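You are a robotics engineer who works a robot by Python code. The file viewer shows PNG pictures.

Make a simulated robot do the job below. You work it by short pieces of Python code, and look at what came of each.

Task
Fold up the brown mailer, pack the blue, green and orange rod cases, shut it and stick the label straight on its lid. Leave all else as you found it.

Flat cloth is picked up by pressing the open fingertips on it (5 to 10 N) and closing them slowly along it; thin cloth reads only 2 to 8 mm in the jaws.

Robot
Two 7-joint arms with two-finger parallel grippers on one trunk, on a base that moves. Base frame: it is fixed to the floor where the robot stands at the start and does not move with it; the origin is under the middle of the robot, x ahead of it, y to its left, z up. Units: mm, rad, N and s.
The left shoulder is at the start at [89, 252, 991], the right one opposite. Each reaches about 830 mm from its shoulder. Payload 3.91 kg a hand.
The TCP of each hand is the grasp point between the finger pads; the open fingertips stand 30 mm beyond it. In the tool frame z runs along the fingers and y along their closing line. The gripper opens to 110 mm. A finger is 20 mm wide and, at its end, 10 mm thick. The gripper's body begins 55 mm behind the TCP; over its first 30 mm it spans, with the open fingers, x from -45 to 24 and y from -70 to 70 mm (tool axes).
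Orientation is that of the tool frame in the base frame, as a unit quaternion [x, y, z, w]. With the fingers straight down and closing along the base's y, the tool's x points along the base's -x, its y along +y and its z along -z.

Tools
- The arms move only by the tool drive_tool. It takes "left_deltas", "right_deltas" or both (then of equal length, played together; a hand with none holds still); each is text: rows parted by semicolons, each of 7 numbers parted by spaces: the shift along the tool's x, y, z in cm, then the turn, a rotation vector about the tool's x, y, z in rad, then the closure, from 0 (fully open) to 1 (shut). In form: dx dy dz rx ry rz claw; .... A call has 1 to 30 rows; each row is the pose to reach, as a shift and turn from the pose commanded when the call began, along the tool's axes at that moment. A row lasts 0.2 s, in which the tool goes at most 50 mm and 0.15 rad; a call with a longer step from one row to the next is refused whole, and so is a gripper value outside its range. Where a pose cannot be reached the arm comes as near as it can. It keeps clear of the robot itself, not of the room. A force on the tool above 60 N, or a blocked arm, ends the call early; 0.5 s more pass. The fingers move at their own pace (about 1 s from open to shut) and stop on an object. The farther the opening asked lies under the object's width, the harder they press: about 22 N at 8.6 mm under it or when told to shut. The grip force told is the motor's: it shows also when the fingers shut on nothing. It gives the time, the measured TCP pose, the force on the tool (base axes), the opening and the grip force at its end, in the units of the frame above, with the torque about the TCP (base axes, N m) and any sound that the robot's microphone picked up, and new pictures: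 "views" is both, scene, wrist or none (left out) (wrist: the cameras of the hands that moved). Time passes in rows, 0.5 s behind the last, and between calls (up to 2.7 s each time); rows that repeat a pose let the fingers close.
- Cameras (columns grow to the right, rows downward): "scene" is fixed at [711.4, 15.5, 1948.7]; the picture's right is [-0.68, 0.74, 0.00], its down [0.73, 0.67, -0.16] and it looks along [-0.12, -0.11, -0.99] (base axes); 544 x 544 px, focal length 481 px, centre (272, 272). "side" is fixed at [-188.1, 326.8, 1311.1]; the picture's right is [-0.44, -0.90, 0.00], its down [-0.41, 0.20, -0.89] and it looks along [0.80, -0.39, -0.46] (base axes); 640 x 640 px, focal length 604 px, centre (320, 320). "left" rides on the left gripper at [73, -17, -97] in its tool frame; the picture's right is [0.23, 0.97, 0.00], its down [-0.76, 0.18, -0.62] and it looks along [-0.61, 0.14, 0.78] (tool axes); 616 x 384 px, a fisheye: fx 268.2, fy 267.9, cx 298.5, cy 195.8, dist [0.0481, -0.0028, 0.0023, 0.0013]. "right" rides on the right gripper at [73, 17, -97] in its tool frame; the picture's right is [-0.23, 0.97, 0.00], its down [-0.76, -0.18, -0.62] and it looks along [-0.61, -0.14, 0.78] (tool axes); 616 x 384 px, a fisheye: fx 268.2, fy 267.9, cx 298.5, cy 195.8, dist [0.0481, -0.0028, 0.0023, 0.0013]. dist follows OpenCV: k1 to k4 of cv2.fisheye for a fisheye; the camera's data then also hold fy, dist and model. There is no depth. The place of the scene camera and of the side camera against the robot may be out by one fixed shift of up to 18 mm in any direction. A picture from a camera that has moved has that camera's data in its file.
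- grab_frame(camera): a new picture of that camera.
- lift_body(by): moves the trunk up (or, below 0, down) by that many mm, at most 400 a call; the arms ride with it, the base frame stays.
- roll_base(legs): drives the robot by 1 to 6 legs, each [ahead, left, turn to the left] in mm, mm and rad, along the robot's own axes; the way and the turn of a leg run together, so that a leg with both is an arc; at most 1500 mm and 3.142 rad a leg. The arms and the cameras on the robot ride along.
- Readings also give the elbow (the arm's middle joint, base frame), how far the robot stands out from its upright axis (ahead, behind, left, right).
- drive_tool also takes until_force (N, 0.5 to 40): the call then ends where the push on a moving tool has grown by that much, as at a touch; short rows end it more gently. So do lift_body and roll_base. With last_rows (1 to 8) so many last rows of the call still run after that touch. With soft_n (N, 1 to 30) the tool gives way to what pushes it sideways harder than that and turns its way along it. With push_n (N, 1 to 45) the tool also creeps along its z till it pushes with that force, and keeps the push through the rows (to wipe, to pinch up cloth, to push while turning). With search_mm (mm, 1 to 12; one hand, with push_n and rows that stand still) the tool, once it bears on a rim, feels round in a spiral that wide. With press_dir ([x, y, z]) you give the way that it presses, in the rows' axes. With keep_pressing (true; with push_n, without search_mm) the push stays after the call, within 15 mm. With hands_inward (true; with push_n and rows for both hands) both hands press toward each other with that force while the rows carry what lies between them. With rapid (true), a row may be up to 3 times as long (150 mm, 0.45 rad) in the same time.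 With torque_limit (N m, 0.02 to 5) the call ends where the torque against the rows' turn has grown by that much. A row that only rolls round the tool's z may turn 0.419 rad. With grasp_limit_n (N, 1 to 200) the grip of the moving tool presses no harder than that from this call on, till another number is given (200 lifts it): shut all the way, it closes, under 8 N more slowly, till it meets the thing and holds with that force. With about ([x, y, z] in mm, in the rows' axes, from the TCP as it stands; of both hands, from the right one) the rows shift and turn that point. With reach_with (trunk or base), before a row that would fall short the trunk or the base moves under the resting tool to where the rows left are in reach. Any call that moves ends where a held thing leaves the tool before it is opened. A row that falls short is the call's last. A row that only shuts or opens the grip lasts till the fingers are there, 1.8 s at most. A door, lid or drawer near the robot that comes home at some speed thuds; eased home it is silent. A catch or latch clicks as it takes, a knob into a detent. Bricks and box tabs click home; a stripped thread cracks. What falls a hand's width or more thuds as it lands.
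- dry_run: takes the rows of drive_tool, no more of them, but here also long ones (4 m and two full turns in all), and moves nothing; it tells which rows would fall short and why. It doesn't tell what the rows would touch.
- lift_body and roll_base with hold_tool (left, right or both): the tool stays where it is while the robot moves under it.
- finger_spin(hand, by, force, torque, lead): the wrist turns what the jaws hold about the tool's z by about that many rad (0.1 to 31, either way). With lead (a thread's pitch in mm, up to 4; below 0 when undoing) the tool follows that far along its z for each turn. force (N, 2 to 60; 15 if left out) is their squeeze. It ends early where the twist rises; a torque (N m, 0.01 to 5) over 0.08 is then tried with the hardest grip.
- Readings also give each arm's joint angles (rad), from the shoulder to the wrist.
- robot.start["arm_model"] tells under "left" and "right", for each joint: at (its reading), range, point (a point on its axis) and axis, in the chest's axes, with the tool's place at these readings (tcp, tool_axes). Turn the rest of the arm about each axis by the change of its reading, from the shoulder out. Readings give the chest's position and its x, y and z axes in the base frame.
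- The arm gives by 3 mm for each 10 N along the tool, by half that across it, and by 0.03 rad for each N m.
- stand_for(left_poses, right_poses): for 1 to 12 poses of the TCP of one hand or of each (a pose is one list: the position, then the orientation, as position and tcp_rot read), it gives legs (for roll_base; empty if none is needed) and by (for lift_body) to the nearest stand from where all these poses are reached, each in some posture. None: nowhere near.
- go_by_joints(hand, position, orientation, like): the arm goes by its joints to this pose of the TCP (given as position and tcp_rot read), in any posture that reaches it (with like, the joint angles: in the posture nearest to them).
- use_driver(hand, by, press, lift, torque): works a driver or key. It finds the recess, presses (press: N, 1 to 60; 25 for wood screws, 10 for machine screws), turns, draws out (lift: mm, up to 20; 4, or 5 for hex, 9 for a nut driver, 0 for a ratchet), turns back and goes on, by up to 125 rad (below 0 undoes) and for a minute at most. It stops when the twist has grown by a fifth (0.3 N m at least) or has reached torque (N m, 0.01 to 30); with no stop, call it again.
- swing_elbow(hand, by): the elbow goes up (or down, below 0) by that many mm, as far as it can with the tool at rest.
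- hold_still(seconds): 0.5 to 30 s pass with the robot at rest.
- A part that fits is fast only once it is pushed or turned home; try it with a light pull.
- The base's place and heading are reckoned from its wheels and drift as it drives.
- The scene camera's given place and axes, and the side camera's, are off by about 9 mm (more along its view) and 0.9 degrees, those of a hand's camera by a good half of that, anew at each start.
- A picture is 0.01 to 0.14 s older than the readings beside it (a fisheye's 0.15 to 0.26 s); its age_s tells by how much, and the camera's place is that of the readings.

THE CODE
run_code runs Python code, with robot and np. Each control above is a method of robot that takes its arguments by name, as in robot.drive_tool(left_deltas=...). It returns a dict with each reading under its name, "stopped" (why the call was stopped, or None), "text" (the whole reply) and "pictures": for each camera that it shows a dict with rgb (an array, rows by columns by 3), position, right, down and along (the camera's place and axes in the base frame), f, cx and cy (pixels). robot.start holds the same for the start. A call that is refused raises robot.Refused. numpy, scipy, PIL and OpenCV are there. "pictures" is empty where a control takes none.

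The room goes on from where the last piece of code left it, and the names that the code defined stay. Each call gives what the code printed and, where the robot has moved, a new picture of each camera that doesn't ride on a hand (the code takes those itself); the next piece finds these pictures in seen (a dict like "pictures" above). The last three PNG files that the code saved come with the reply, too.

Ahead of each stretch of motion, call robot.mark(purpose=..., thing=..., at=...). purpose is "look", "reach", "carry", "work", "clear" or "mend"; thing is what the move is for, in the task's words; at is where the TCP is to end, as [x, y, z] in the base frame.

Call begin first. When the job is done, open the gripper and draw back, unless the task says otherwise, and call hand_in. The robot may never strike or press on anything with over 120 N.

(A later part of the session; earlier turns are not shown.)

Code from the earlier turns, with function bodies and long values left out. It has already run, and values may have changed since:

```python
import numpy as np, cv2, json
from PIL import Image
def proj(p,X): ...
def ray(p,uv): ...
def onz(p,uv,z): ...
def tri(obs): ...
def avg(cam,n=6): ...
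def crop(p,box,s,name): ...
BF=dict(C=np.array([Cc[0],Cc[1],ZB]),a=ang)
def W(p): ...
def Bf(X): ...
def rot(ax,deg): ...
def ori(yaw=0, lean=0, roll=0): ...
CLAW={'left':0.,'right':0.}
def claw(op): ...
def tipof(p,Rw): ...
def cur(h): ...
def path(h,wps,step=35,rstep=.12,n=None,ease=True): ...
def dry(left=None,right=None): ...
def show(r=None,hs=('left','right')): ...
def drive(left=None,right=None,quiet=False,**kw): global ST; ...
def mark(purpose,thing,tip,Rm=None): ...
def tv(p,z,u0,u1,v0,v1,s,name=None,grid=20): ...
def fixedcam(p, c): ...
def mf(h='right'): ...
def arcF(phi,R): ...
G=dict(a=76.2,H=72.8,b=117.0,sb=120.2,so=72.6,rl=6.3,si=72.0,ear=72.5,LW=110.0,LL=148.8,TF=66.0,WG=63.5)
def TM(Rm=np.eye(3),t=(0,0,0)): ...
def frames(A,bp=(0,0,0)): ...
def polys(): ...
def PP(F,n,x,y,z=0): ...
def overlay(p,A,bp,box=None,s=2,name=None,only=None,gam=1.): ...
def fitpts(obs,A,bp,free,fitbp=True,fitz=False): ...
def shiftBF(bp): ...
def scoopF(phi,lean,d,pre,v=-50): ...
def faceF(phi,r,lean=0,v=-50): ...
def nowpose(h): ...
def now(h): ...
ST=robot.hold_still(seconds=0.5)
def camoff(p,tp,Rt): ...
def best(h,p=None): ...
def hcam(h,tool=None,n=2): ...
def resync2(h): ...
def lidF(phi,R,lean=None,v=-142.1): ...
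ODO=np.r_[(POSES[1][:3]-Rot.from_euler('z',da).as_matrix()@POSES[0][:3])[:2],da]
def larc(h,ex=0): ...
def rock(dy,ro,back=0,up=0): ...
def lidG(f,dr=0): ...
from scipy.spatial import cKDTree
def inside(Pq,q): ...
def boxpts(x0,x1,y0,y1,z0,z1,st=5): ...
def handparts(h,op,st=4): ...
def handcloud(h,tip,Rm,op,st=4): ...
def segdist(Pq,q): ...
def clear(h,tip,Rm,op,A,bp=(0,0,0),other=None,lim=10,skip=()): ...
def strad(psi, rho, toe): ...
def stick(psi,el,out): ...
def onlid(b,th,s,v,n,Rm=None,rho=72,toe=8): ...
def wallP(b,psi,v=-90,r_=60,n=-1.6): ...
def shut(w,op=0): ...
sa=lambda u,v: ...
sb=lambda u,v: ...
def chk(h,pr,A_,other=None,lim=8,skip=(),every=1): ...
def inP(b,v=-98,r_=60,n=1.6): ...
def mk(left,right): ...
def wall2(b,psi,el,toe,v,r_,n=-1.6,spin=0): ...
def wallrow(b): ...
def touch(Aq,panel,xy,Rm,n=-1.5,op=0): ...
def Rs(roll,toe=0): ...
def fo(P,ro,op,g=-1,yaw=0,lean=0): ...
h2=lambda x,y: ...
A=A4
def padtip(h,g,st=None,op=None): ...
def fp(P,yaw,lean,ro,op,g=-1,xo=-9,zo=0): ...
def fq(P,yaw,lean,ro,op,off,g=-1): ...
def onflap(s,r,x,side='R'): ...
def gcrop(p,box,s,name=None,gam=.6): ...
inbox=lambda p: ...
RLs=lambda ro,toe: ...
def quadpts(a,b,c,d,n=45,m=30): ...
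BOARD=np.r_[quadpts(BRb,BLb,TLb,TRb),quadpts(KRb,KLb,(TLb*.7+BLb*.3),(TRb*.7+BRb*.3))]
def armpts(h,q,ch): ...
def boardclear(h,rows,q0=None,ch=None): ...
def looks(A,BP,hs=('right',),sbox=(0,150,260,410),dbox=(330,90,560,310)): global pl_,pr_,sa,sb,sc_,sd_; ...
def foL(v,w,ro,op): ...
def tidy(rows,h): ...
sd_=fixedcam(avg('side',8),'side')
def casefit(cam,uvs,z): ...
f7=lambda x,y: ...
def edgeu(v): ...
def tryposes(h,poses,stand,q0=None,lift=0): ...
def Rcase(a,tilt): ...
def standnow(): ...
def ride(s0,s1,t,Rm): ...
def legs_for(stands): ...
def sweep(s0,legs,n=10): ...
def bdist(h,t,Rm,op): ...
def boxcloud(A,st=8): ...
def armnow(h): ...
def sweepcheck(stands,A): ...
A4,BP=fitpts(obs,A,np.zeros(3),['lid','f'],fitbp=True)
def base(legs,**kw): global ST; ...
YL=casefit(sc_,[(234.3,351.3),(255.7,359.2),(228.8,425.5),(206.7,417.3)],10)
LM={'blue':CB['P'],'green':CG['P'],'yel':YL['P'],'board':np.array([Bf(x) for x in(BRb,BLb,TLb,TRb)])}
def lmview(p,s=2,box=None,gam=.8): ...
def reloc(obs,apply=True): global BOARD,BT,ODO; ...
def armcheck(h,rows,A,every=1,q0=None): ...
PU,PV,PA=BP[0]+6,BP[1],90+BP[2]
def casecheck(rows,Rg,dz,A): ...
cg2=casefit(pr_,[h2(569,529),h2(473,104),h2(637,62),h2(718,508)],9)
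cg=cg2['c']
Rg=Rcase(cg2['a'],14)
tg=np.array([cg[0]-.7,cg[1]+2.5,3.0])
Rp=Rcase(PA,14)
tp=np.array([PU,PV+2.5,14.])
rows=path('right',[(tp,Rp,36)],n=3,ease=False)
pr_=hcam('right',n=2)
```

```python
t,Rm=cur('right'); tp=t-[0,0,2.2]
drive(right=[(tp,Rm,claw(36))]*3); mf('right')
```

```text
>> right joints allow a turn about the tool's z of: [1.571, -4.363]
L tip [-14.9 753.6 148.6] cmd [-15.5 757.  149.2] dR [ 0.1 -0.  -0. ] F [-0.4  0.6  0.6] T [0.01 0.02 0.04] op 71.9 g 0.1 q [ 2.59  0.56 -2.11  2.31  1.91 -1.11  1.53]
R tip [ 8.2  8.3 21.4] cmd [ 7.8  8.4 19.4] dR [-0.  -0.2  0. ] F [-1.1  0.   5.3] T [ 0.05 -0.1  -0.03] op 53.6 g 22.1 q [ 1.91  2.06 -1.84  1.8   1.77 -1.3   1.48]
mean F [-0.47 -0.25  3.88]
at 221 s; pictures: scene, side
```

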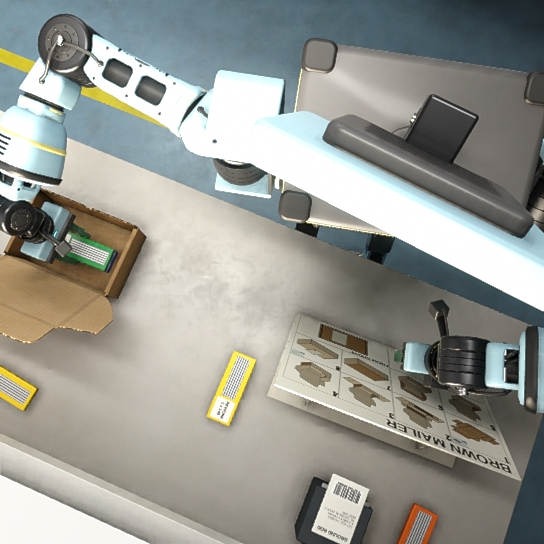

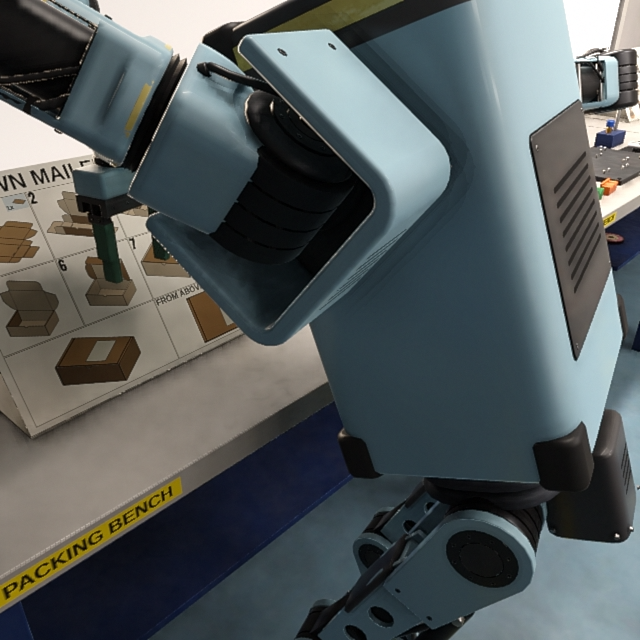

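```python
for nm,uv,z in [('nb board BL',(440,183),860),('nb board base far',(480,171),860),('brick',(510,186),860)]: print(nm,Bf(onz(sd_,uv,z)).round())
d=ray(sd_,(404,79)); print('nb top-left if w=258',Bf(onz(sd_,(404,79),861+258)).round())
s0=standnow(); S3=np.array([-348,900,-25.])
def rel(s,x,y,w): return rot('z',s[2])@np.array([x,y,w],float)+[s[0],s[1],0]
CO=dict(c=np.array([324,895.,10]),a=-4.)
pL=rel(s0,330,400,140); RLp=ori(CO['a']+(s0[2]-S3[2]))
pR=rel(s0,270,-440,150); RRp=ori(-50,0,10)
print(pL.round(),pR.round())
tp,Rm=cur('right')
wR=[(tp+[0,0,10],Rm,68),((PU,PV+8,72),Rm,70),((PU,PV+50,112),rot('z',8)@Rm,70),(pR,RRp,50)]
rowsR=[(tp+[0,0,1.5],Rm,claw(58)),(tp+[0,0,1.5],Rm,claw(66))]; CL0=CLAW['right']; CLAW['right']=claw(66); rowsR+=tidy(path('right',wR,step=36),'right'); CLAW['right']=CL0
n=len(rowsR); rowsL=path('left',[((-60,880,150),ori(12),72),(pL,RLp,72)],n=n); print(n)
o=armcheck('right',rowsR,A); print(o[:,1]); o=armcheck('left',rowsL,A); dry(left=rowsL,right=rowsR)
for st in [S3,(-355,880,-22),(-360,930,-28)]:
    print(st); 
    for o in tryposes('left',[(np.r_[CO['c'][:2],3],ori(-4),72),((325,930,60),ori(-4),72),((240,1060,110),ori(-4),72)],st,q0=[1.7,.5,-1.5,1.2,1.5,-1.3,1.]): print('   ',o)
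```

```text
nb board BL [ 194. -346.   -1.]
nb board base far [ 174. -542.   -1.]
brick [  36. -447.   -1.]
nb top-left if w=258 [ 325. -333.  258.]
[ -71. 1022.  140.] [ 36. 186. 150.]
13
box arm/hand 90 18 board arm/hand 316 276 ik 0 q [ 1.96  1.88 -1.45  2.31  1.8  -1.58  1.51] el [-227.   -8.  331.]
[18 18 25 27 32 42 50 57 61 61 62 61 64]
box arm/hand 591 560 board arm/hand 117 50 ik 0 q [ 2.89  1.54 -2.43  2.28  1.66 -1.63  1.1 ] el [-350. 1153.  340.]
every row is in reach
[-348.  900.  -25.]
    d579 e0/0.00 fa75 h126 el[125, 1126, 271] q[1.7, 0.6, -1.5, 1.1, 1.4, -1.4, 0.9]
    d560 e0/0.00 fa102 h128 el[125, 1165, 299] q[1.8, 0.7, -1.5, 1.2, 1.5, -1.5, 0.9]
    d446 e0/0.00 fa132 h109 el[63, 1313, 324] q[1.9, 1.2, -1.5, 1.8, 1.5, -1.6, 1.0]
(-355, 880, -22)
    d592 e0/0.00 fa61 h126 el[107, 1110, 270] q[1.7, 0.5, -1.5, 1.0, 1.4, -1.4, 0.8]
    d573 e0/0.00 fa91 h128 el[108, 1148, 299] q[1.8, 0.6, -1.5, 1.1, 1.5, -1.5, 0.8]
    d463 e0/0.00 fa132 h109 el[45, 1299, 324] q[1.9, 1.1, -1.5, 1.7, 1.5, -1.6, 0.9]
(-360, 930, -28)
    d589 e0/0.00 fa74 h126 el[124, 1126, 271] q[1.7, 0.5, -1.5, 1.0, 1.4, -1.4, 0.9]
    d569 e0/0.00 fa102 h128 el[127, 1166, 299] q[1.8, 0.7, -1.5, 1.2, 1.5, -1.5, 0.9]
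    d450 e0/0.00 fa132 h109 el[73, 1319, 324] q[1.9, 1.2, -1.5, 1.8, 1.5, -1.6, 1.0]
at 221 s; pictures: scene, side
```

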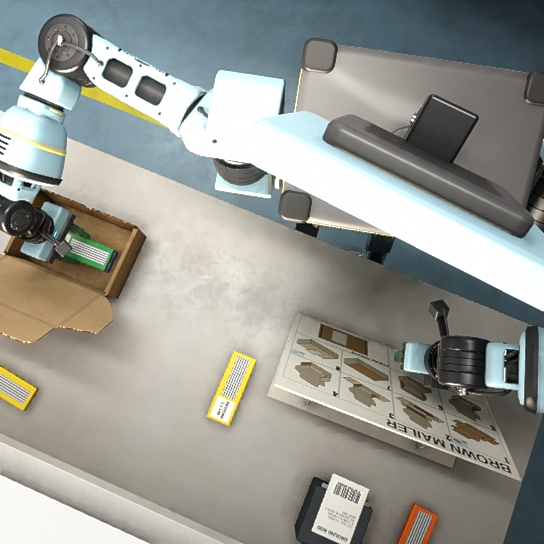

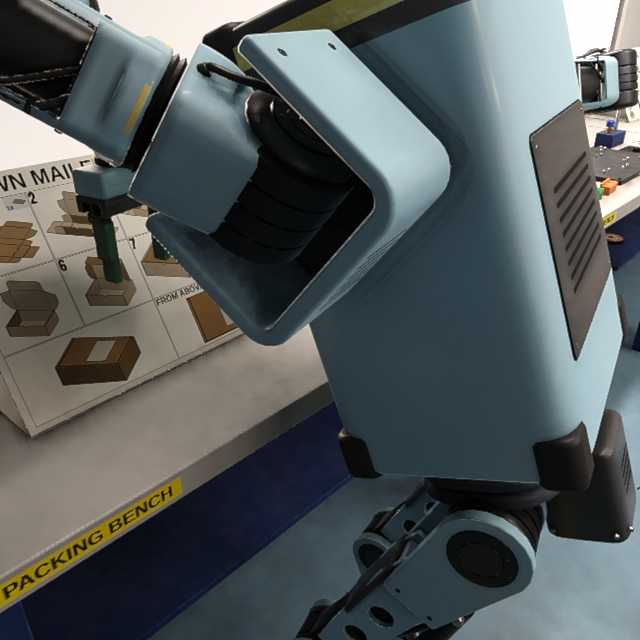

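```python
NB=quadpts(W([190,-335,-1]),W([175,-770,-1]),W([310,-765,258]),W([325,-330,258])); BOARD=np.r_[BOARD,NB]; BT=cKDTree(BOARD)
mark('clear','green rod case',pR,RRp)
drive(left=rowsL,right=rowsR); resync2('left'); resync2('right')
legs=sweepcheck([S3],A); print(legs)
s0=standnow()
for s in sweep(s0,legs):
    Rz=rot('z',s[2]); c=np.array([s[0],s[1],0]); tor=[Rz@np.array([55,y,0])+c for y in(-175,175)]; kn=[Rz@np.array([185,y,0])+c for y in(-135,135)]
    print([round(edgeu(p[1])-p[0]) for p in tor],[p[:2].round().tolist() for p in kn])
```

```text
>> left joints allow a turn about the tool's z of: [4.014, -1.745] | right joints allow a turn about the tool's z of: [1.396, -4.538]
L tip [ -70.2 1019.6  138.6] cmd [ -71.3 1021.6  140. ] dR [ 0.3 -0.3 -0.2] F [-0.7 -0.4  0. ] T [ 0.03  0.01 -0.02] op 71.9 g 0.1 q [ 2.6   1.55 -2.11  2.29  1.65 -1.64  1.11]
R tip [ 35.1 187.6 149.7] cmd [ 36.4 186.4 150. ] dR [-0.2 -0.1  0. ] F [-0.1  0.3 -0.4] T [0.01 0.01 0.02] op 50.4 g 0.0 q [ 1.91  1.89 -1.4   2.33  1.81 -1.57  1.52]
[-328.0, 596.0, 8.0] r el[-277, 17, 333] tip[-3, 198, 150] box 180/83 board 319/276 l el[-323, 1183, 334] tip[-55, 1034, 140] box 735/814 board 155/91
[-339.0, 629.0, 4.0] r el[-325, 48, 333] tip[-39, 210, 150] box 211/90 board 323/276 l el[-297, 1214, 334] tip[-38, 1049, 140] box 762/825 board 150/94
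[-348.0, 662.0, 1.0] r el[-370, 81, 333] tip[-75, 225, 150] box 231/105 board 328/277 l el[-268, 1244, 334] tip[-21, 1062, 140] box 788/835 board 146/97
[-354.0, 695.0, -3.0] r el[-414, 118, 333] tip[-110, 243, 150] box 241/131 board 335/274 l el[-238, 1271, 334] tip[-3, 1074, 140] box 814/845 board 143/100
[-359.0, 729.0, -7.0] r el[-455, 157, 333] tip[-144, 262, 150] box 254/160 board 342/273 l el[-206, 1297, 334] tip[16, 1085, 140] box 839/854 board 141/102
[-361.0, 764.0, -10.0] r el[-493, 198, 333] tip[-176, 284, 150] box 272/187 board 350/273 l el[-173, 1320, 334] tip[36, 1095, 140] box 863/862 board 140/106
[-361.0, 798.0, -14.0] r el[-529, 242, 333] tip[-207, 307, 150] box 294/217 board 359/275 l el[-138, 1341, 334] tip[56, 1103, 140] box 885/870 board 140/110
[-359.0, 832.0, -18.0] r el[-562, 288, 333] tip[-236, 333, 150] box 319/250 board 368/278 l el[-101, 1360, 334] tip[77, 1110, 140] box 890/875 board 142/115
[-354.0, 866.0, -21.0] r el[-591, 336, 333] tip[-264, 360, 150] box 347/284 board 378/284 l el[-64, 1377, 334] tip[98, 1116, 140] box 894/878 board 144/119
[-348.0, 900.0, -25.0] r el[-618, 386, 333] tip[-290, 389, 150] box 377/320 board 389/291 l el[-26, 1391, 334] tip[119, 1121, 140] box 898/881 board 148/124
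[[-73.29394142278379, 335.33036678884537, -0.6358372689967178]]
[41, 100] [[-127.0, 487.0], [-163.0, 755.0]]
[64, 101] [[-145.0, 507.0], [-164.0, 777.0]]
[84, 99] [[-161.0, 528.0], [-164.0, 798.0]]
[103, 96] [[-177.0, 550.0], [-162.0, 820.0]]
[120, 90] [[-191.0, 574.0], [-159.0, 842.0]]
[135, 83] [[-203.0, 597.0], [-154.0, 863.0]]
[148, 74] [[-214.0, 622.0], [-149.0, 884.0]]
[158, 63] [[-224.0, 647.0], [-141.0, 905.0]]
[167, 50] [[-231.0, 673.0], [-133.0, 925.0]]
[173, 36] [[-237.0, 700.0], [-123.0, 944.0]]
at 224 s; pictures: scene, side
```

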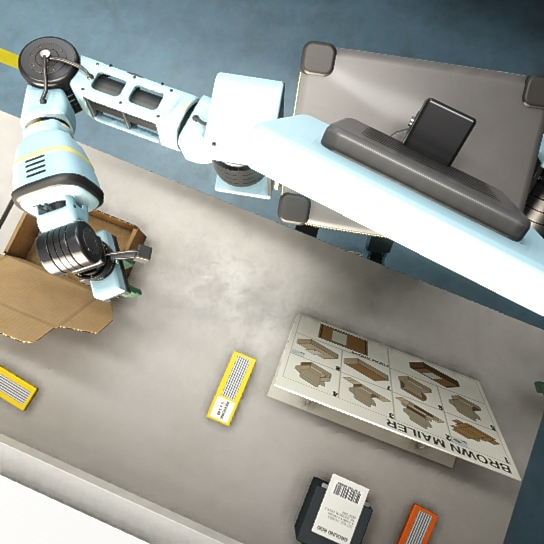

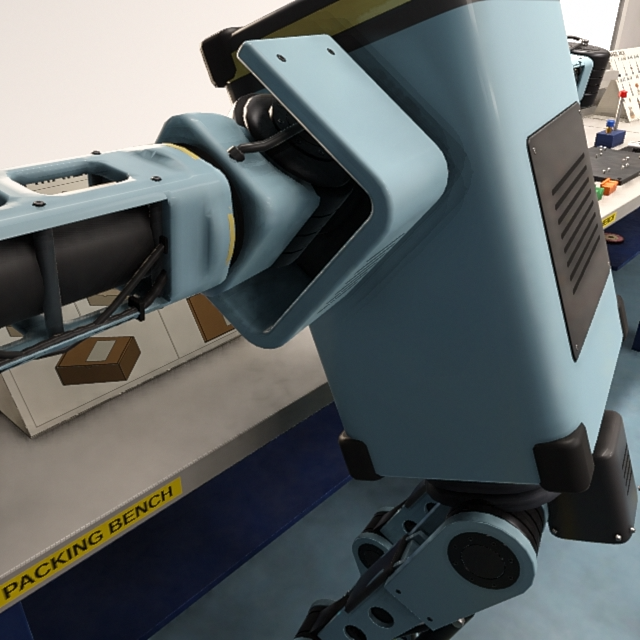

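```python
sd_=fixedcam(avg('side',2),'side')
x,y,h=ST['robot x, y, heading']; Rz=rot('z',np.degrees(h))
for uv in[(338,437),(348,470),(312,325)]:
    o=Rz.T@(sd_['position']-[x,y,0]); d=Rz.T@ray(sd_,uv); print([ (o+d*(yy-o[1])/d[1]).round() for yy in(140,175)])
mark('reach','orange rod case',np.r_[CO['c'][:2],3])
base(legs)
pr_=hcam('right',n=3); pl_=hcam('left',n=3)
Image.fromarray(lmview(pr_)).save('a.png'); Image.fromarray(lmview(pl_)).save('b.png')
```

```text
[array([ 39., 140., 875.]), array([ 21., 175., 907.])]
[array([ 25., 140., 834.]), array([  8., 175., 869.])]
[array([  73.,  140., 1007.]), array([  52.,  175., 1029.])]
STOPPED: stopped in leg 1: the robot was blocked (the scanner: something stands in the base's way); the commanded pose is now the measured one
  >> stops so far: 1 | stopped in leg 1: the robot was blocked (the scanner: something stands in the base's way); the commanded pose is now the measured one
stand [-360.6  827.7  -17.2]
L tip [  76.1 1106.9  139.3] cmd [  75.4 1107.4  140.2] dR [0. 0. 0.] F [-0.8  0.  -0.1] T [-0.   -0.01 -0.01] op 71.9 g 0.0 q [ 2.6   1.55 -2.11  2.29  1.65 -1.64  1.11]
R tip [-234.4  328.3  150.5] cmd [-234.9  328.5  150.6] dR [0. 0. 0.] F [ 0.3  0.3 -0.2] T [-0.03  0.03 -0.01] op 50.4 g 0.0 q [ 1.91  1.89 -1.39  2.33  1.82 -1.57  1.52]
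at 231 s; pictures: scene, side, a.png, b.png
```

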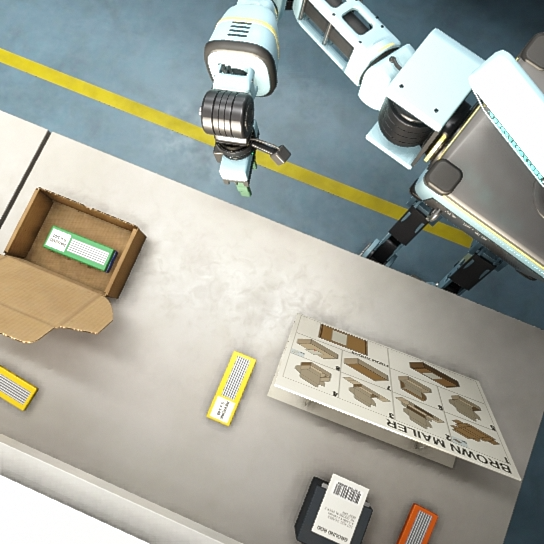

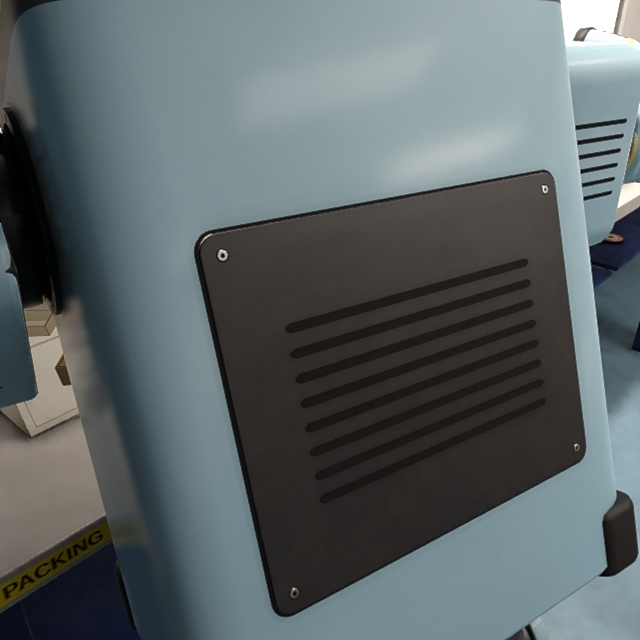

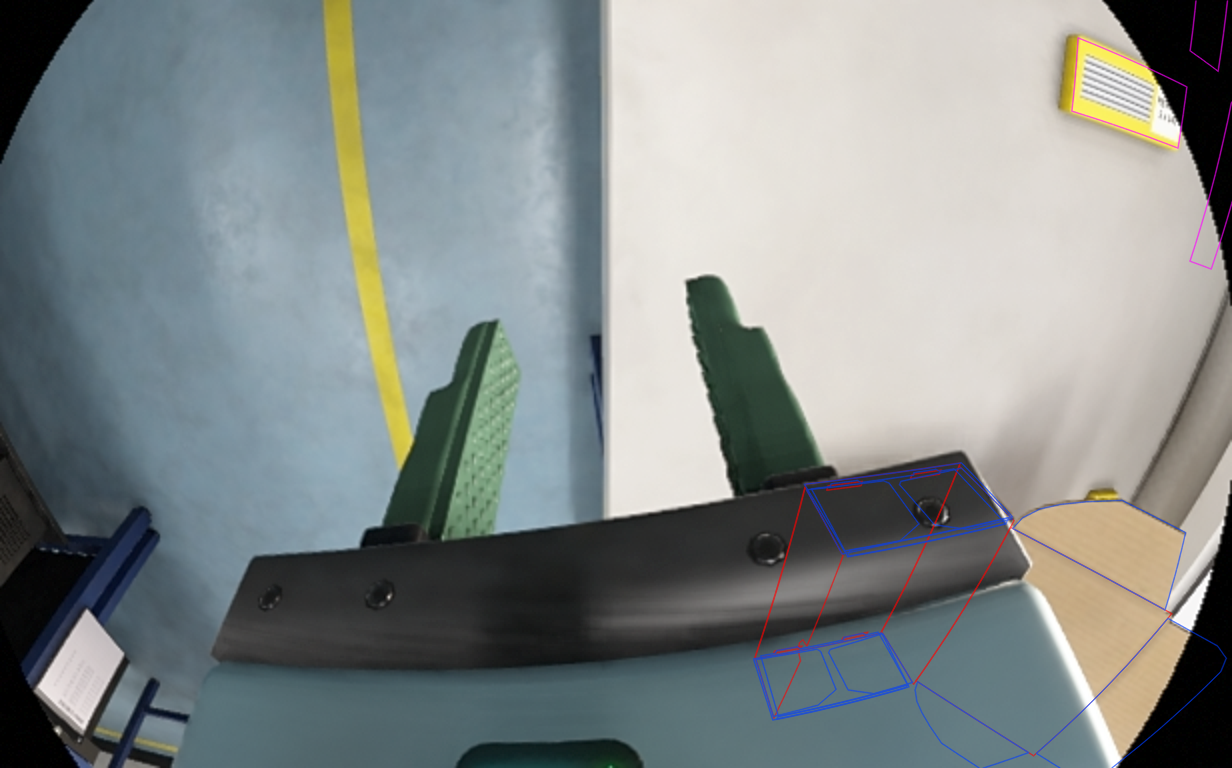

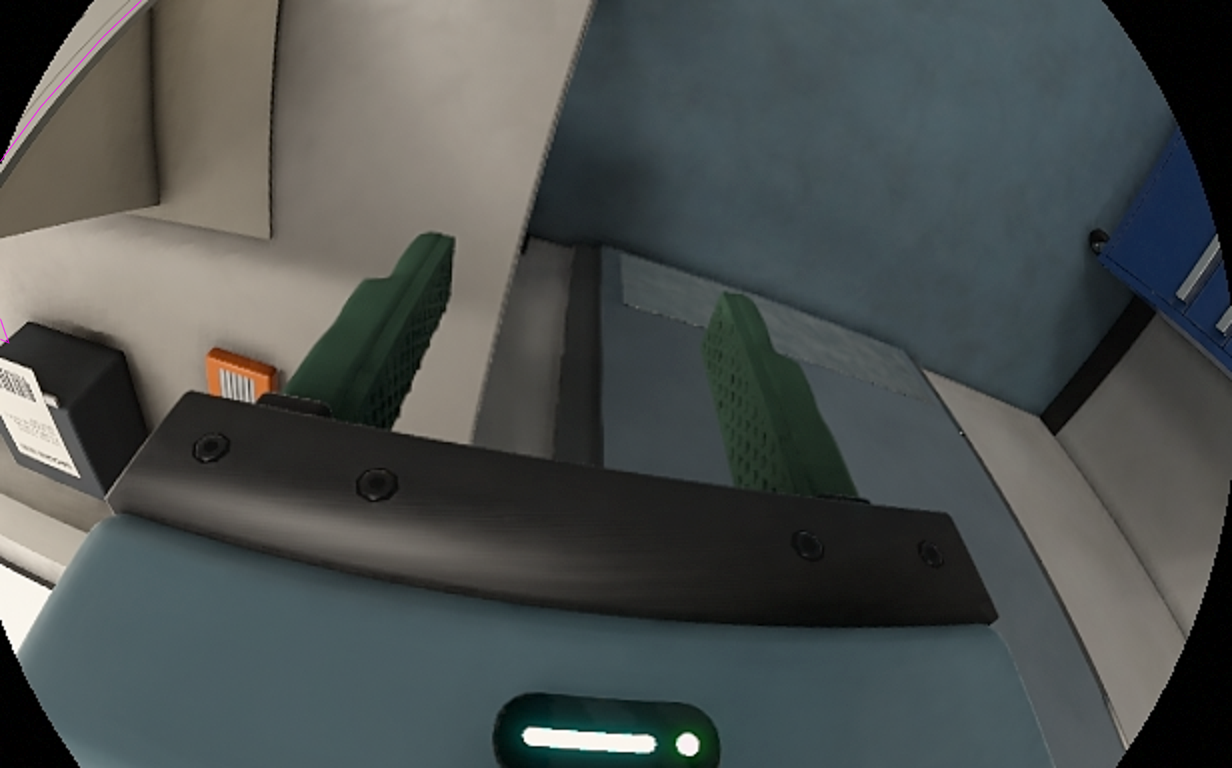

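```python
sc_=fixedcam(avg('scene',4),'scene')
print('base plate corner',Bf(onz(pl_,h2(271,238),860)).round(),'scene',Bf(onz(sc_,(453.3,467),860)).round())
oc=[Bf(onz(sc_,(280+1078/8,460+342/8),871)),Bf(onz(sc_,(280+1270/8,460+447/8),871))]; print('orange near corners (scene)',np.round(oc,1))
print('orange (hand)',Bf(onz(pl_,h2(207,357),871)).round(1),Bf(onz(pl_,h2(271,376),871)).round(1))
st=standnow()
for s in [st,st+[0,0,-10]]:
  for o in tryposes('left',[(np.r_[CO['c'][:2],3],ori(-4),72),(np.r_[CO['c'][:2],3],ori(-4,12),72),((325,930,60),ori(-4),72),((240,1060,110),ori(-4),72)],s,q0=[1.7,.5,-1.5,1.2,1.5,-1.3,1.]): print('   ',o)
gcrop(pl_,(0,140,160,260),8,'a.png',gam=.7);
```

```text
base plate corner [161. 934.  -1.] scene [153. 935.  -1.]
orange near corners (scene) [[247.8 876.8  10. ]
 [254.1 930.9  10. ]]
orange (hand) [257.5 879.5  10. ] [259.9 932.   10. ]
    d602 e0/0.00 fa37 h126 el[82, 1081, 270] q[1.7, 0.5, -1.5, 0.9, 1.4, -1.4, 0.7]
    d560 e0/0.00 fa39 h92 el[75, 1123, 265] q[1.7, 0.6, -1.5, 1.2, 1.2, -1.3, 0.9]
    d586 e0/0.00 fa70 h128 el[81, 1118, 297] q[1.8, 0.6, -1.5, 1.0, 1.5, -1.5, 0.7]
    d485 e0/0.00 fa132 h109 el[12, 1268, 323] q[1.9, 1.1, -1.5, 1.6, 1.5, -1.6, 0.8]
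    d560 e0/0.00 fa64 h126 el[112, 1113, 275] q[1.7, 0.8, -1.5, 1.2, 1.5, -1.4, 0.8]
    d518 e0/0.00 fa53 h92 el[102, 1143, 272] q[1.7, 0.9, -1.5, 1.5, 1.2, -1.3, 1.0]
    d545 e0/0.00 fa89 h128 el[105, 1146, 299] q[1.8, 0.9, -1.5, 1.3, 1.5, -1.5, 0.8]
    d448 e0/0.00 fa132 h109 el[20, 1277, 324] q[1.8, 1.4, -1.4, 1.8, 1.5, -1.6, 0.8]
at 231 s; pictures: a.png
```

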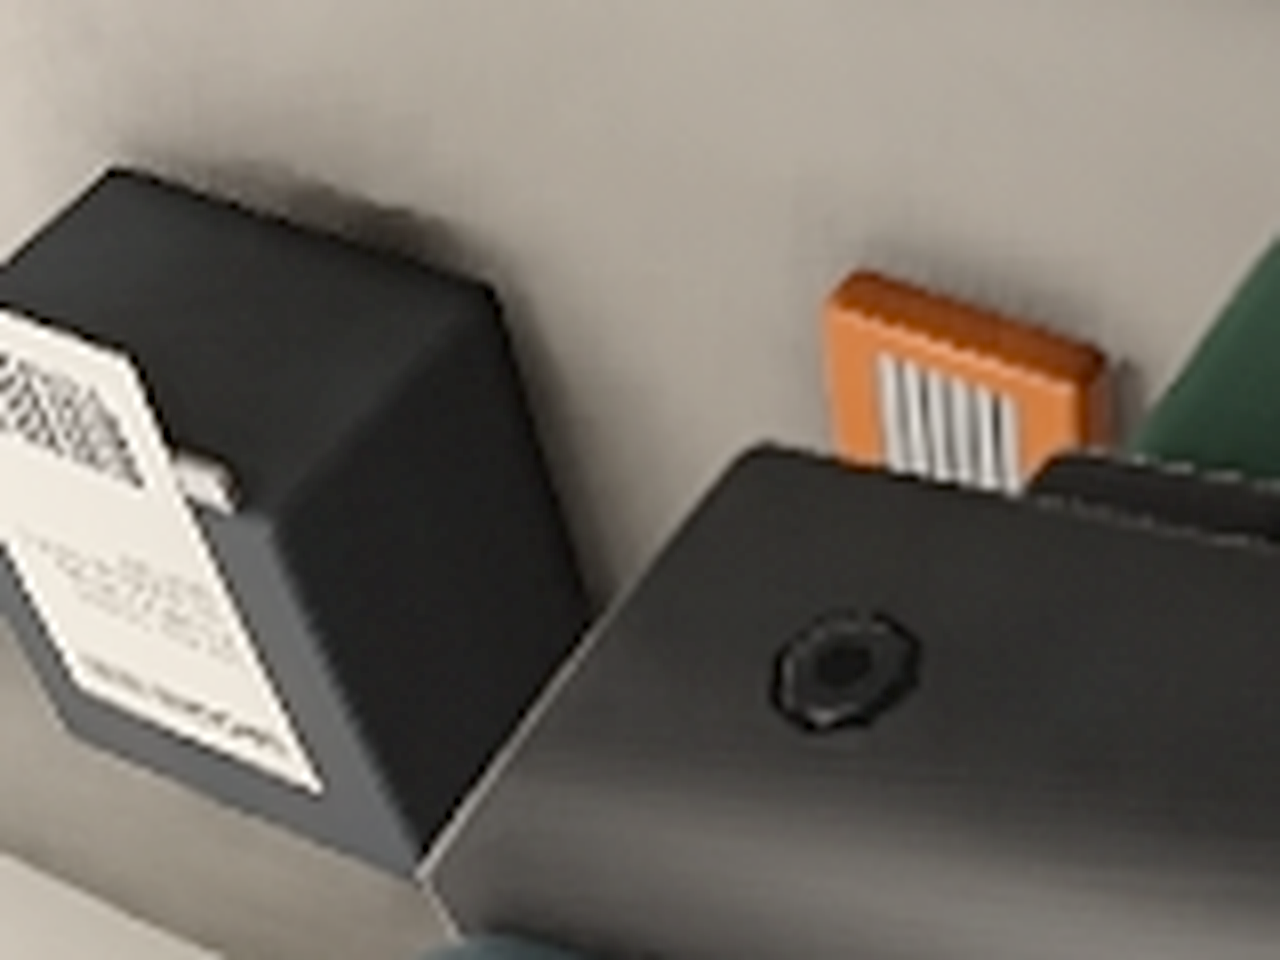

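```python
import inspect
print(G); print(A); print(BP); print(LM); print(YL); print(CO); print(BF, ODO)
show()
```

```text
{'a': 76.2, 'H': 72.8, 'b': 117.0, 'sb': 120.2, 'so': 72.6, 'rl': 6.3, 'si': 72.0, 'ear': 72.5, 'LW': 110.0, 'LL': 148.8, 'TF': 66.0, 'WG': 63.5}
{'f': 89, 'b': 86, 'efL': 90, 'efR': 90, 'ebL': 90, 'ebR': 90, 'sL': 89, 'sR': 89, 'rL': 181, 'rR': 181, 'lid': np.float64(-30.83334786792719), 'wL': 0, 'wR': np.float64(1.781331808873775), 'tf': 0}
[ 0.10339623  5.36301412 -1.21567551]
{'blue': array([[316.75495676, 315.47424716,  10.        ],
       [329.50677071, 464.77795913,  10.        ],
       [382.29792967, 460.03270768,  10.        ],
       [369.34250073, 310.22243087,  10.        ]]), 'green': array([[241.56765081, 488.4729426 ,  10.        ],
       [250.17181071, 638.82789562,  10.        ],
       [304.31372845, 635.07518961,  10.        ],
       [294.52992076, 484.27284107,  10.        ]]), 'yel': array([[ 94.44189626, 412.6263444 ,  10.        ],
       [ 93.47313714, 462.38314358,  10.        ],
       [243.14846244, 459.5665682 ,  10.        ],
       [244.45087268, 409.32500444,  10.        ]]), 'board': array([[-39.47940362, 517.67308216,  -1.        ],
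       [-32.34233383, 930.28490871,  -1.        ],
       [111.768539  , 932.69776556, 258.09045816],
       [126.56790981, 503.59380918, 258.09045816]])}
{'c': array([168.87859213, 435.97526516,  10.        ]), 'a': np.float64(91.30108180389784), 'P': array([[ 94.44189626, 412.6263444 ,  10.        ],
       [ 93.47313714, 462.38314358,  10.        ],
       [243.14846244, 459.5665682 ,  10.        ],
       [244.45087268, 409.32500444,  10.        ]])}
{'c': array([324., 895.,  10.]), 'a': -4.0}
{'C': array([ 819.69429846, -461.16224866,  861.        ]), 'a': np.float64(0.4104950440018648)} [-11.23993653 -10.05760913   0.02583732]
L tip [  76.1 1106.9  139.3] cmd [  75.4 1107.4  140.2] dR [0. 0. 0.] F [-0.8  0.  -0.1] T [-0.   -0.01 -0.01] op 71.9 g 0.0 q [ 2.6   1.55 -2.11  2.29  1.65 -1.64  1.11]
R tip [-234.4  328.3  150.5] cmd [-234.9  328.5  150.6] dR [0. 0. 0.] F [ 0.3  0.3 -0.2] T [-0.03  0.03 -0.01] op 50.4 g 0.0 q [ 1.91  1.89 -1.39  2.33  1.82 -1.57  1.52]
at 231 s; pictures: none, as the robot has not moved
```

```python
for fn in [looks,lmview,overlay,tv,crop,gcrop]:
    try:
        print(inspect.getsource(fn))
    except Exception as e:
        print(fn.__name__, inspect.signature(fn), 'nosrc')
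print(LM)
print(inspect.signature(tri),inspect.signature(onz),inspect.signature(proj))
from PIL import Image
pl_=hcam('left',n=4); sc_=fixedcam(avg('scene',4),'scene')
Image.fromarray(pl_['rgb'].astype(np.uint8)).resize((1232,768),Image.LANCZOS).save('a.png')
Image.fromarray(sc_['rgb'].astype(np.uint8)).resize((1088,1088),Image.LANCZOS).save('b.png')
```

```text
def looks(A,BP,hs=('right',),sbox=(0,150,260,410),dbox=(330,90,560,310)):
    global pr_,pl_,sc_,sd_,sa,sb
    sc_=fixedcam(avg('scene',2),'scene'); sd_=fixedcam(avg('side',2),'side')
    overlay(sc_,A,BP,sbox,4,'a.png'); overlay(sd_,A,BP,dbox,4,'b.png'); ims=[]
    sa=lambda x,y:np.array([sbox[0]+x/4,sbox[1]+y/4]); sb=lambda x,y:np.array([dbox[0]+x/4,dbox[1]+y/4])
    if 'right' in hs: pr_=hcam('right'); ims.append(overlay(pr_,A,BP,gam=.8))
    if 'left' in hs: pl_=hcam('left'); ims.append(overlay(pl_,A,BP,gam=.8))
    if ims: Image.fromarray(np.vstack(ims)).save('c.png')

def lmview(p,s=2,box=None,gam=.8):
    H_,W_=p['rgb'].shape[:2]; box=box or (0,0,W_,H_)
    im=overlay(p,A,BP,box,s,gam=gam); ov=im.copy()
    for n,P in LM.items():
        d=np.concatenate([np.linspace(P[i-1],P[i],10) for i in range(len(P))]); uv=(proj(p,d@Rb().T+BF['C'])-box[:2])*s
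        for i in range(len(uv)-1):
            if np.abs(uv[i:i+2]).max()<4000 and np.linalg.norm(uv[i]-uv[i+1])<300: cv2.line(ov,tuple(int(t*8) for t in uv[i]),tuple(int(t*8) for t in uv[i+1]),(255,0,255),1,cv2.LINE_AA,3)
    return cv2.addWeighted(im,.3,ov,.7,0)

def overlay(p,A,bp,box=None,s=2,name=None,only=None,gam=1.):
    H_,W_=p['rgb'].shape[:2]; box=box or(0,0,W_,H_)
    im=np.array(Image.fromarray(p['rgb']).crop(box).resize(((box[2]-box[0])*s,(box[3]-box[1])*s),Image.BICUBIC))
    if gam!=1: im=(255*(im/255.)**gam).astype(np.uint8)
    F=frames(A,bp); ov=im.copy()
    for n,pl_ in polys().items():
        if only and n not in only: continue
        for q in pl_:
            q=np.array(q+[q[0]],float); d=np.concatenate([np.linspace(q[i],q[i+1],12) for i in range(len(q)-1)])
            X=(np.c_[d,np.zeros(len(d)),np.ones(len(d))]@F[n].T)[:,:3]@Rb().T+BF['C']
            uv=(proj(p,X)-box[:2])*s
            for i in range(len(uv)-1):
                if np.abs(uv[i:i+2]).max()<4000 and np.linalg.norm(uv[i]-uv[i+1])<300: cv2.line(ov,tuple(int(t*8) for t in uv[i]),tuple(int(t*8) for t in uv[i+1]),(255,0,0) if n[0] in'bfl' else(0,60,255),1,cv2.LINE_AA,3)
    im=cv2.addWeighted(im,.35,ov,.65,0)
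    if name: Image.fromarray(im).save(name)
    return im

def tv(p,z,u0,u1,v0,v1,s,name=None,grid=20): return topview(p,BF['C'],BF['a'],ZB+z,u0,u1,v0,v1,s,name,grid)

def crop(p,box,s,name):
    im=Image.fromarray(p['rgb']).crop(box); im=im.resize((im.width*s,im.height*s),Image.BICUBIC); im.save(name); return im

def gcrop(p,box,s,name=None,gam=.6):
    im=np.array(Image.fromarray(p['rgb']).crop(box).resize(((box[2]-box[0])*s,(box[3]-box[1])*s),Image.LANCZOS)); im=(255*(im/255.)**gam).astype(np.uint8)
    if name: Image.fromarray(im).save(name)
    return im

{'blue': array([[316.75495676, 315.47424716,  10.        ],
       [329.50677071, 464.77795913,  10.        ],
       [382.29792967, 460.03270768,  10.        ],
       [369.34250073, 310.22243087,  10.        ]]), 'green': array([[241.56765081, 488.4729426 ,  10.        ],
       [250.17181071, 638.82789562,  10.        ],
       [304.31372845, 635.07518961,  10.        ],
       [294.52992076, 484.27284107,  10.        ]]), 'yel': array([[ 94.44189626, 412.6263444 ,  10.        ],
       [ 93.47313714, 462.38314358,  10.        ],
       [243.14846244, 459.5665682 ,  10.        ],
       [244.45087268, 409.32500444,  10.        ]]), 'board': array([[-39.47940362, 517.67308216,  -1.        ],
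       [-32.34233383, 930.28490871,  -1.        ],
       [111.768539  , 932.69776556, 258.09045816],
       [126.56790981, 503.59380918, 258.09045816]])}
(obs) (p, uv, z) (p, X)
at 231 s; pictures: a.png, b.png
```

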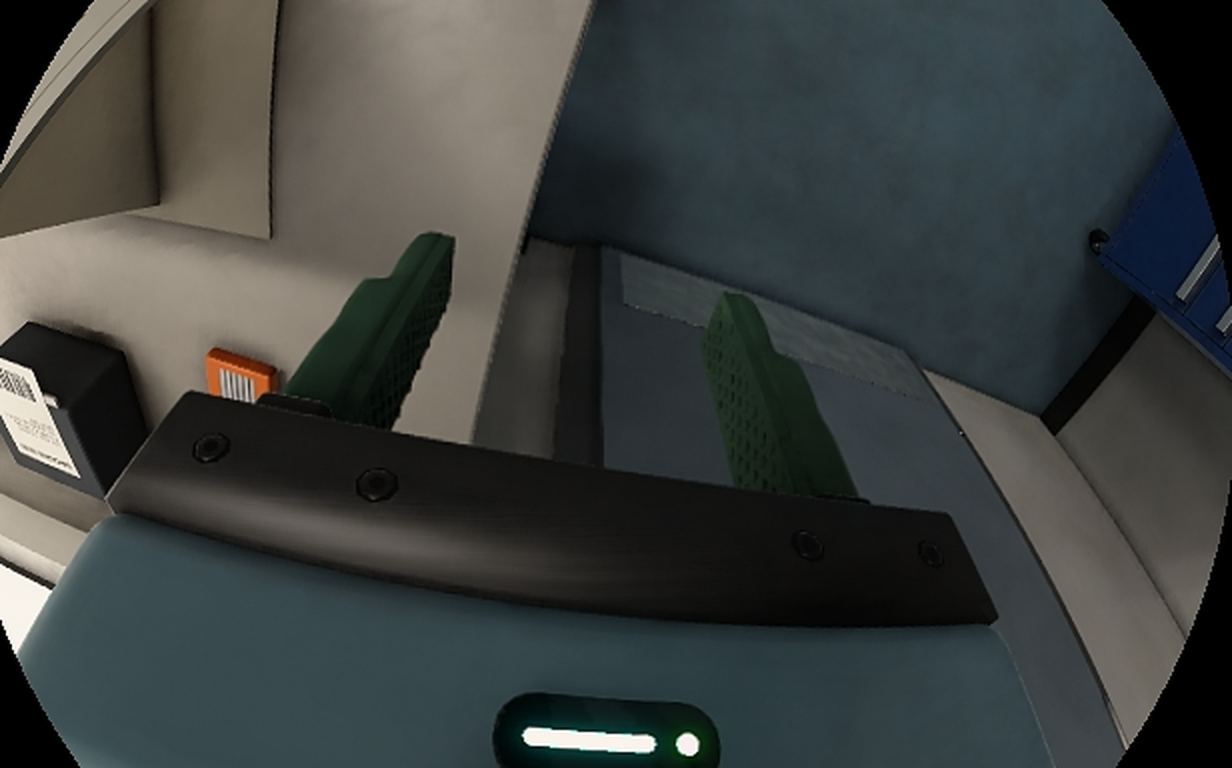

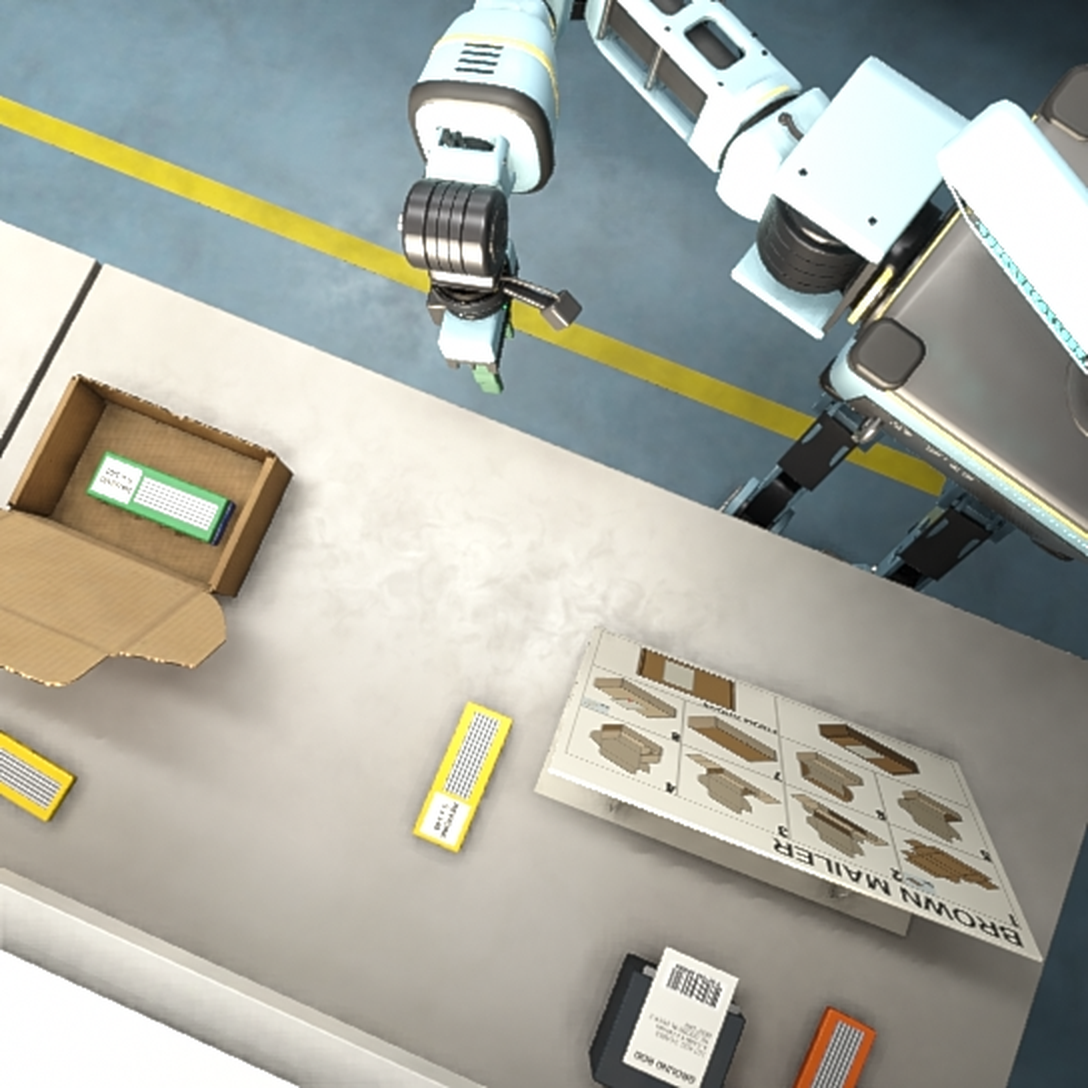

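```python
gcrop(pl_,(0,140,160,280),7,'a.png',gam=.7); gcrop(sc_,(280,455,460,544),7,'b.png',gam=.8)
im=lmview(pl_); Image.fromarray(im).save('c.png')
```

```text
at 231 s; pictures: a.png, b.png, c.png
```

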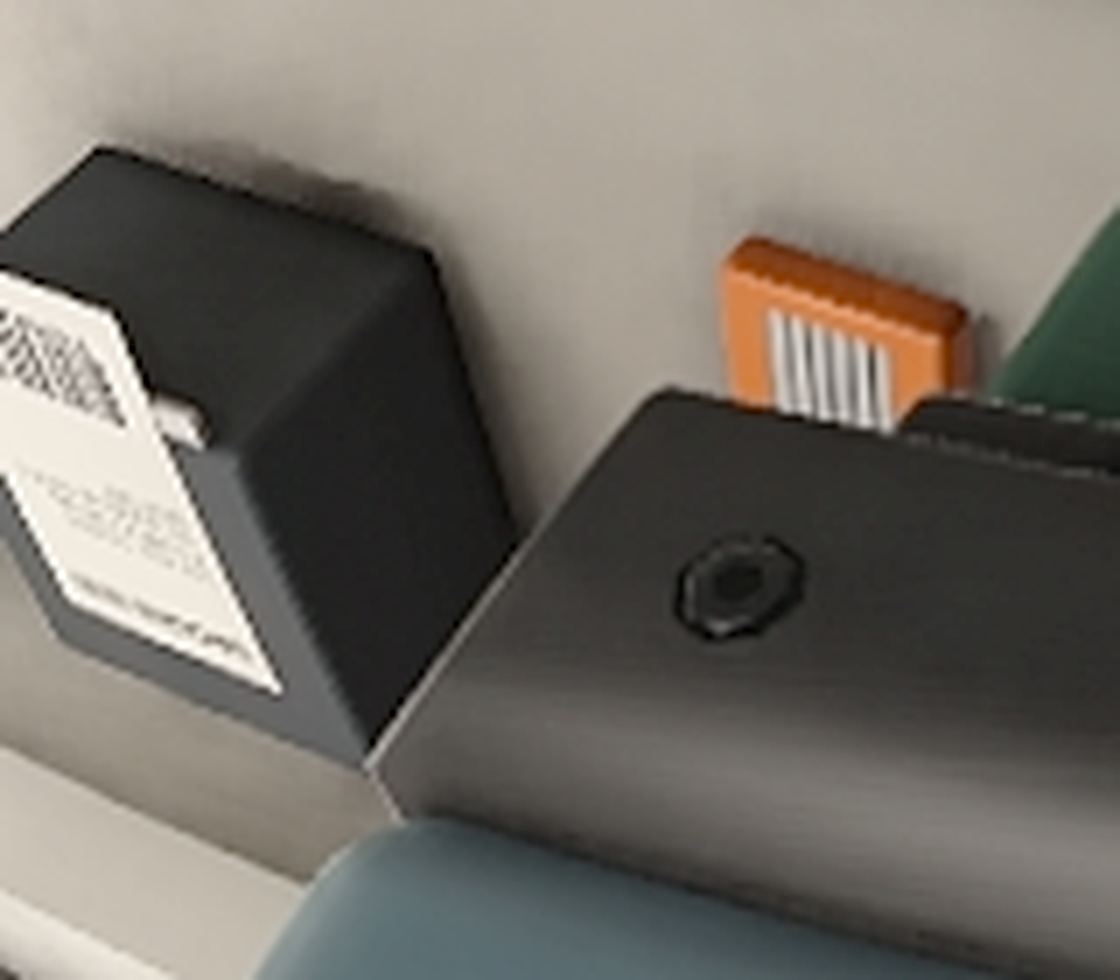

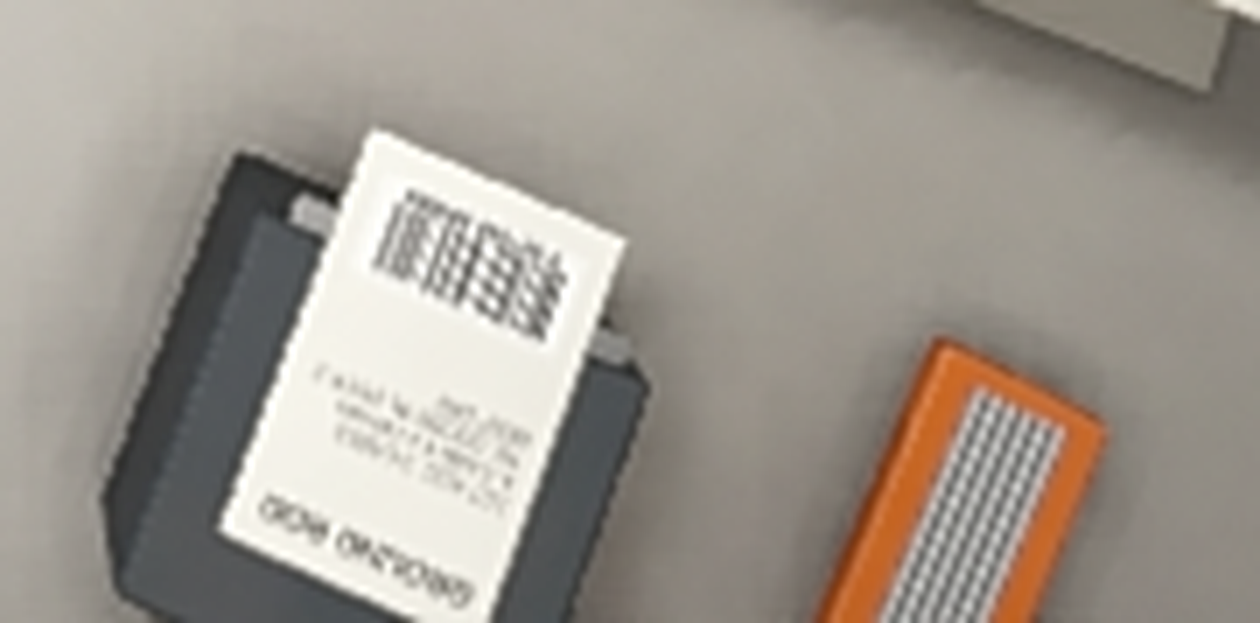

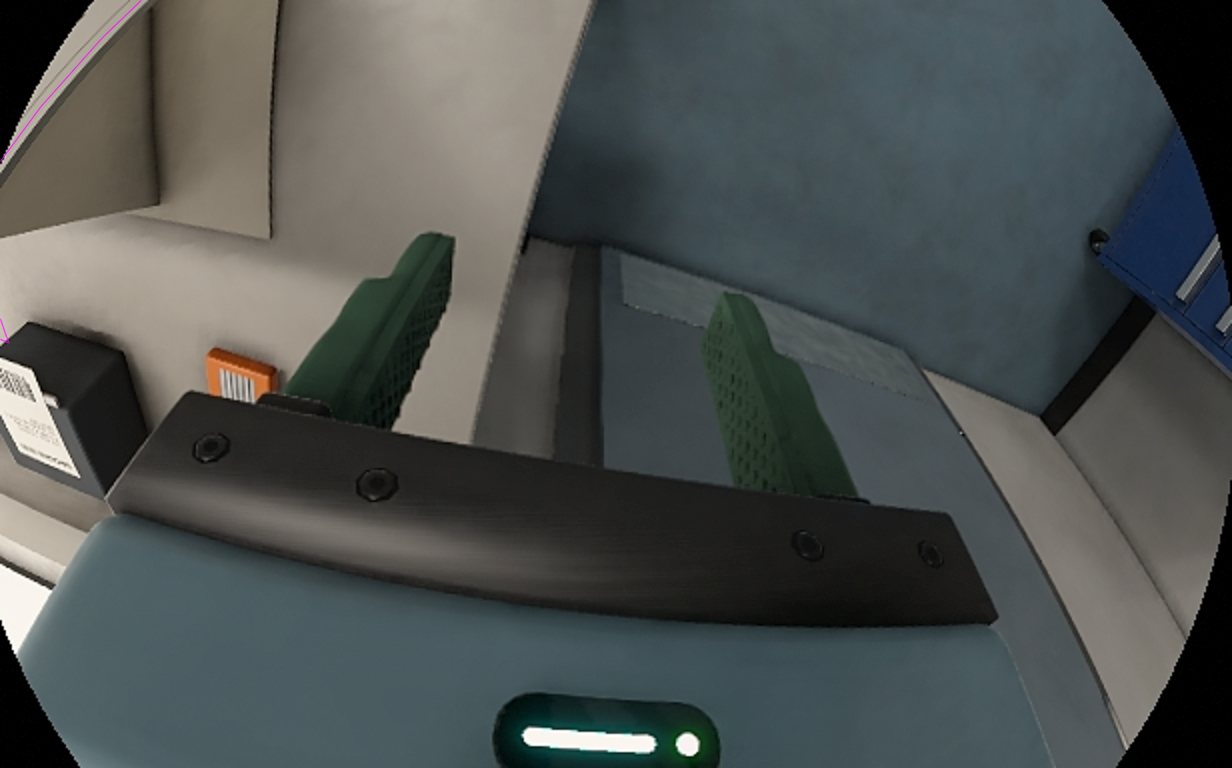

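```python
H1=lambda x,y:np.array([x/7,140+y/7]); S1=lambda x,y:np.array([280+x/7,455+y/7])
pts={'lab near-left':((112,310),(628,240)),'lab far-right':((68,603),(218,533)),'disp top FL':((236,453),(652,383)),'disp bot FR':((102,147),(238,152)),'or NR':((722,265),(940,342)),'or NL':((953,335),(1106,428)),'disp top BR':((58,635),(118,590))}
for k,(a,b) in pts.items():
    r=tri([(pl_,H1(*a)),(sc_,S1(*b))]); print(k,r if not isinstance(r,tuple) else (Bf(r[0]).round(1),np.round(r[1],1)))
PL_lab1=pl_; SC_lab1=sc_
print(Bf(onz(pl_,H1(432,252),860)),Bf(onz(pl_,H1(102,147),860)),Bf(onz(sc_,S1(238,152),860)))
```

```text
lab near-left (array([247.2, 764.6,  73.6]), array([[-0.5, -1.2],
       [ 0.2,  1. ]]))
lab far-right (array([359.7, 684. ,  74.7]), array([[-0.6, -1.2],
       [ 0.3,  1.3]]))
disp top FL (array([280.7, 783.8,  71.5]), array([[-0.6, -1.3],
       [ 0.3,  1.1]]))
disp bot FR (array([2.789e+02, 6.669e+02, 5.000e-01]), array([[-0.5, -1.4],
       [ 0.1,  1.3]]))
or NR (array([252.7, 878.5,  10.3]), array([[-0.9, -2.1],
       [ 0.5,  1.6]]))
or NL (array([257.3, 931.8,   9.3]), array([[-0.8, -1.7],
       [ 0.6,  1.3]]))
disp top BR (array([383.2, 663.3,  72.3]), array([[-0.4, -0.8],
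       [ 0.2,  0.9]]))
[286.36767713 781.96224811  -1.        ] [283.32941804 664.72147645  -1.        ] [276.82394513 665.97694552  -1.        ]
at 231 s; pictures: none, as the robot has not moved
```

```python
CO=dict(c=np.array([255+75*np.cos(np.radians(4.5)),905.5+75*np.sin(np.radians(-4.5)),10]),a=-4.5)
print(CO)
c=CO['c']
wps=[((235,1065,105),ori(0),72),((325,945,62),ori(-4),72),((c[0],c[1],42),ori(-4.5),72)]
rows=path('left',wps,step=40)
for r in boardclear('left',rows+[((c[0],c[1],1.3),ori(-4.5),claw(72))]): print(r)
dry(left=rows+[((c[0],c[1],1.3),ori(-4.5),claw(72))])
print(len(rows))
```

```text
{'c': array([329.76880003, 899.61556782,  10.        ]), 'a': -4.5}
(299, 138, 109, [-91.0, 1349.0, 346.0], 0)
(298, 133, 105, [-73.0, 1338.0, 358.0], 0)
(296, 129, 102, [-54.0, 1324.0, 369.0], 0)
(291, 127, 103, [-33.0, 1307.0, 378.0], 0)
(284, 128, 111, [-11.0, 1286.0, 385.0], 0)
(272, 131, 107, [9.0, 1264.0, 387.0], 0)
(255, 132, 104, [30.0, 1237.0, 387.0], 0)
(230, 128, 105, [50.0, 1205.0, 383.0], 0)
(202, 117, 112, [66.0, 1172.0, 377.0], 0)
(175, 102, 122, [78.0, 1143.0, 369.0], 0)
(152, 88, 129, [84.0, 1119.0, 361.0], 0)
(130, 72, 135, [89.0, 1098.0, 353.0], 0)
(108, 56, 140, [92.0, 1077.0, 345.0], 0)
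(90, 42, 131, [93.0, 1070.0, 322.0], 0)
every row is in reach
13
at 231 s; pictures: scene, side
```

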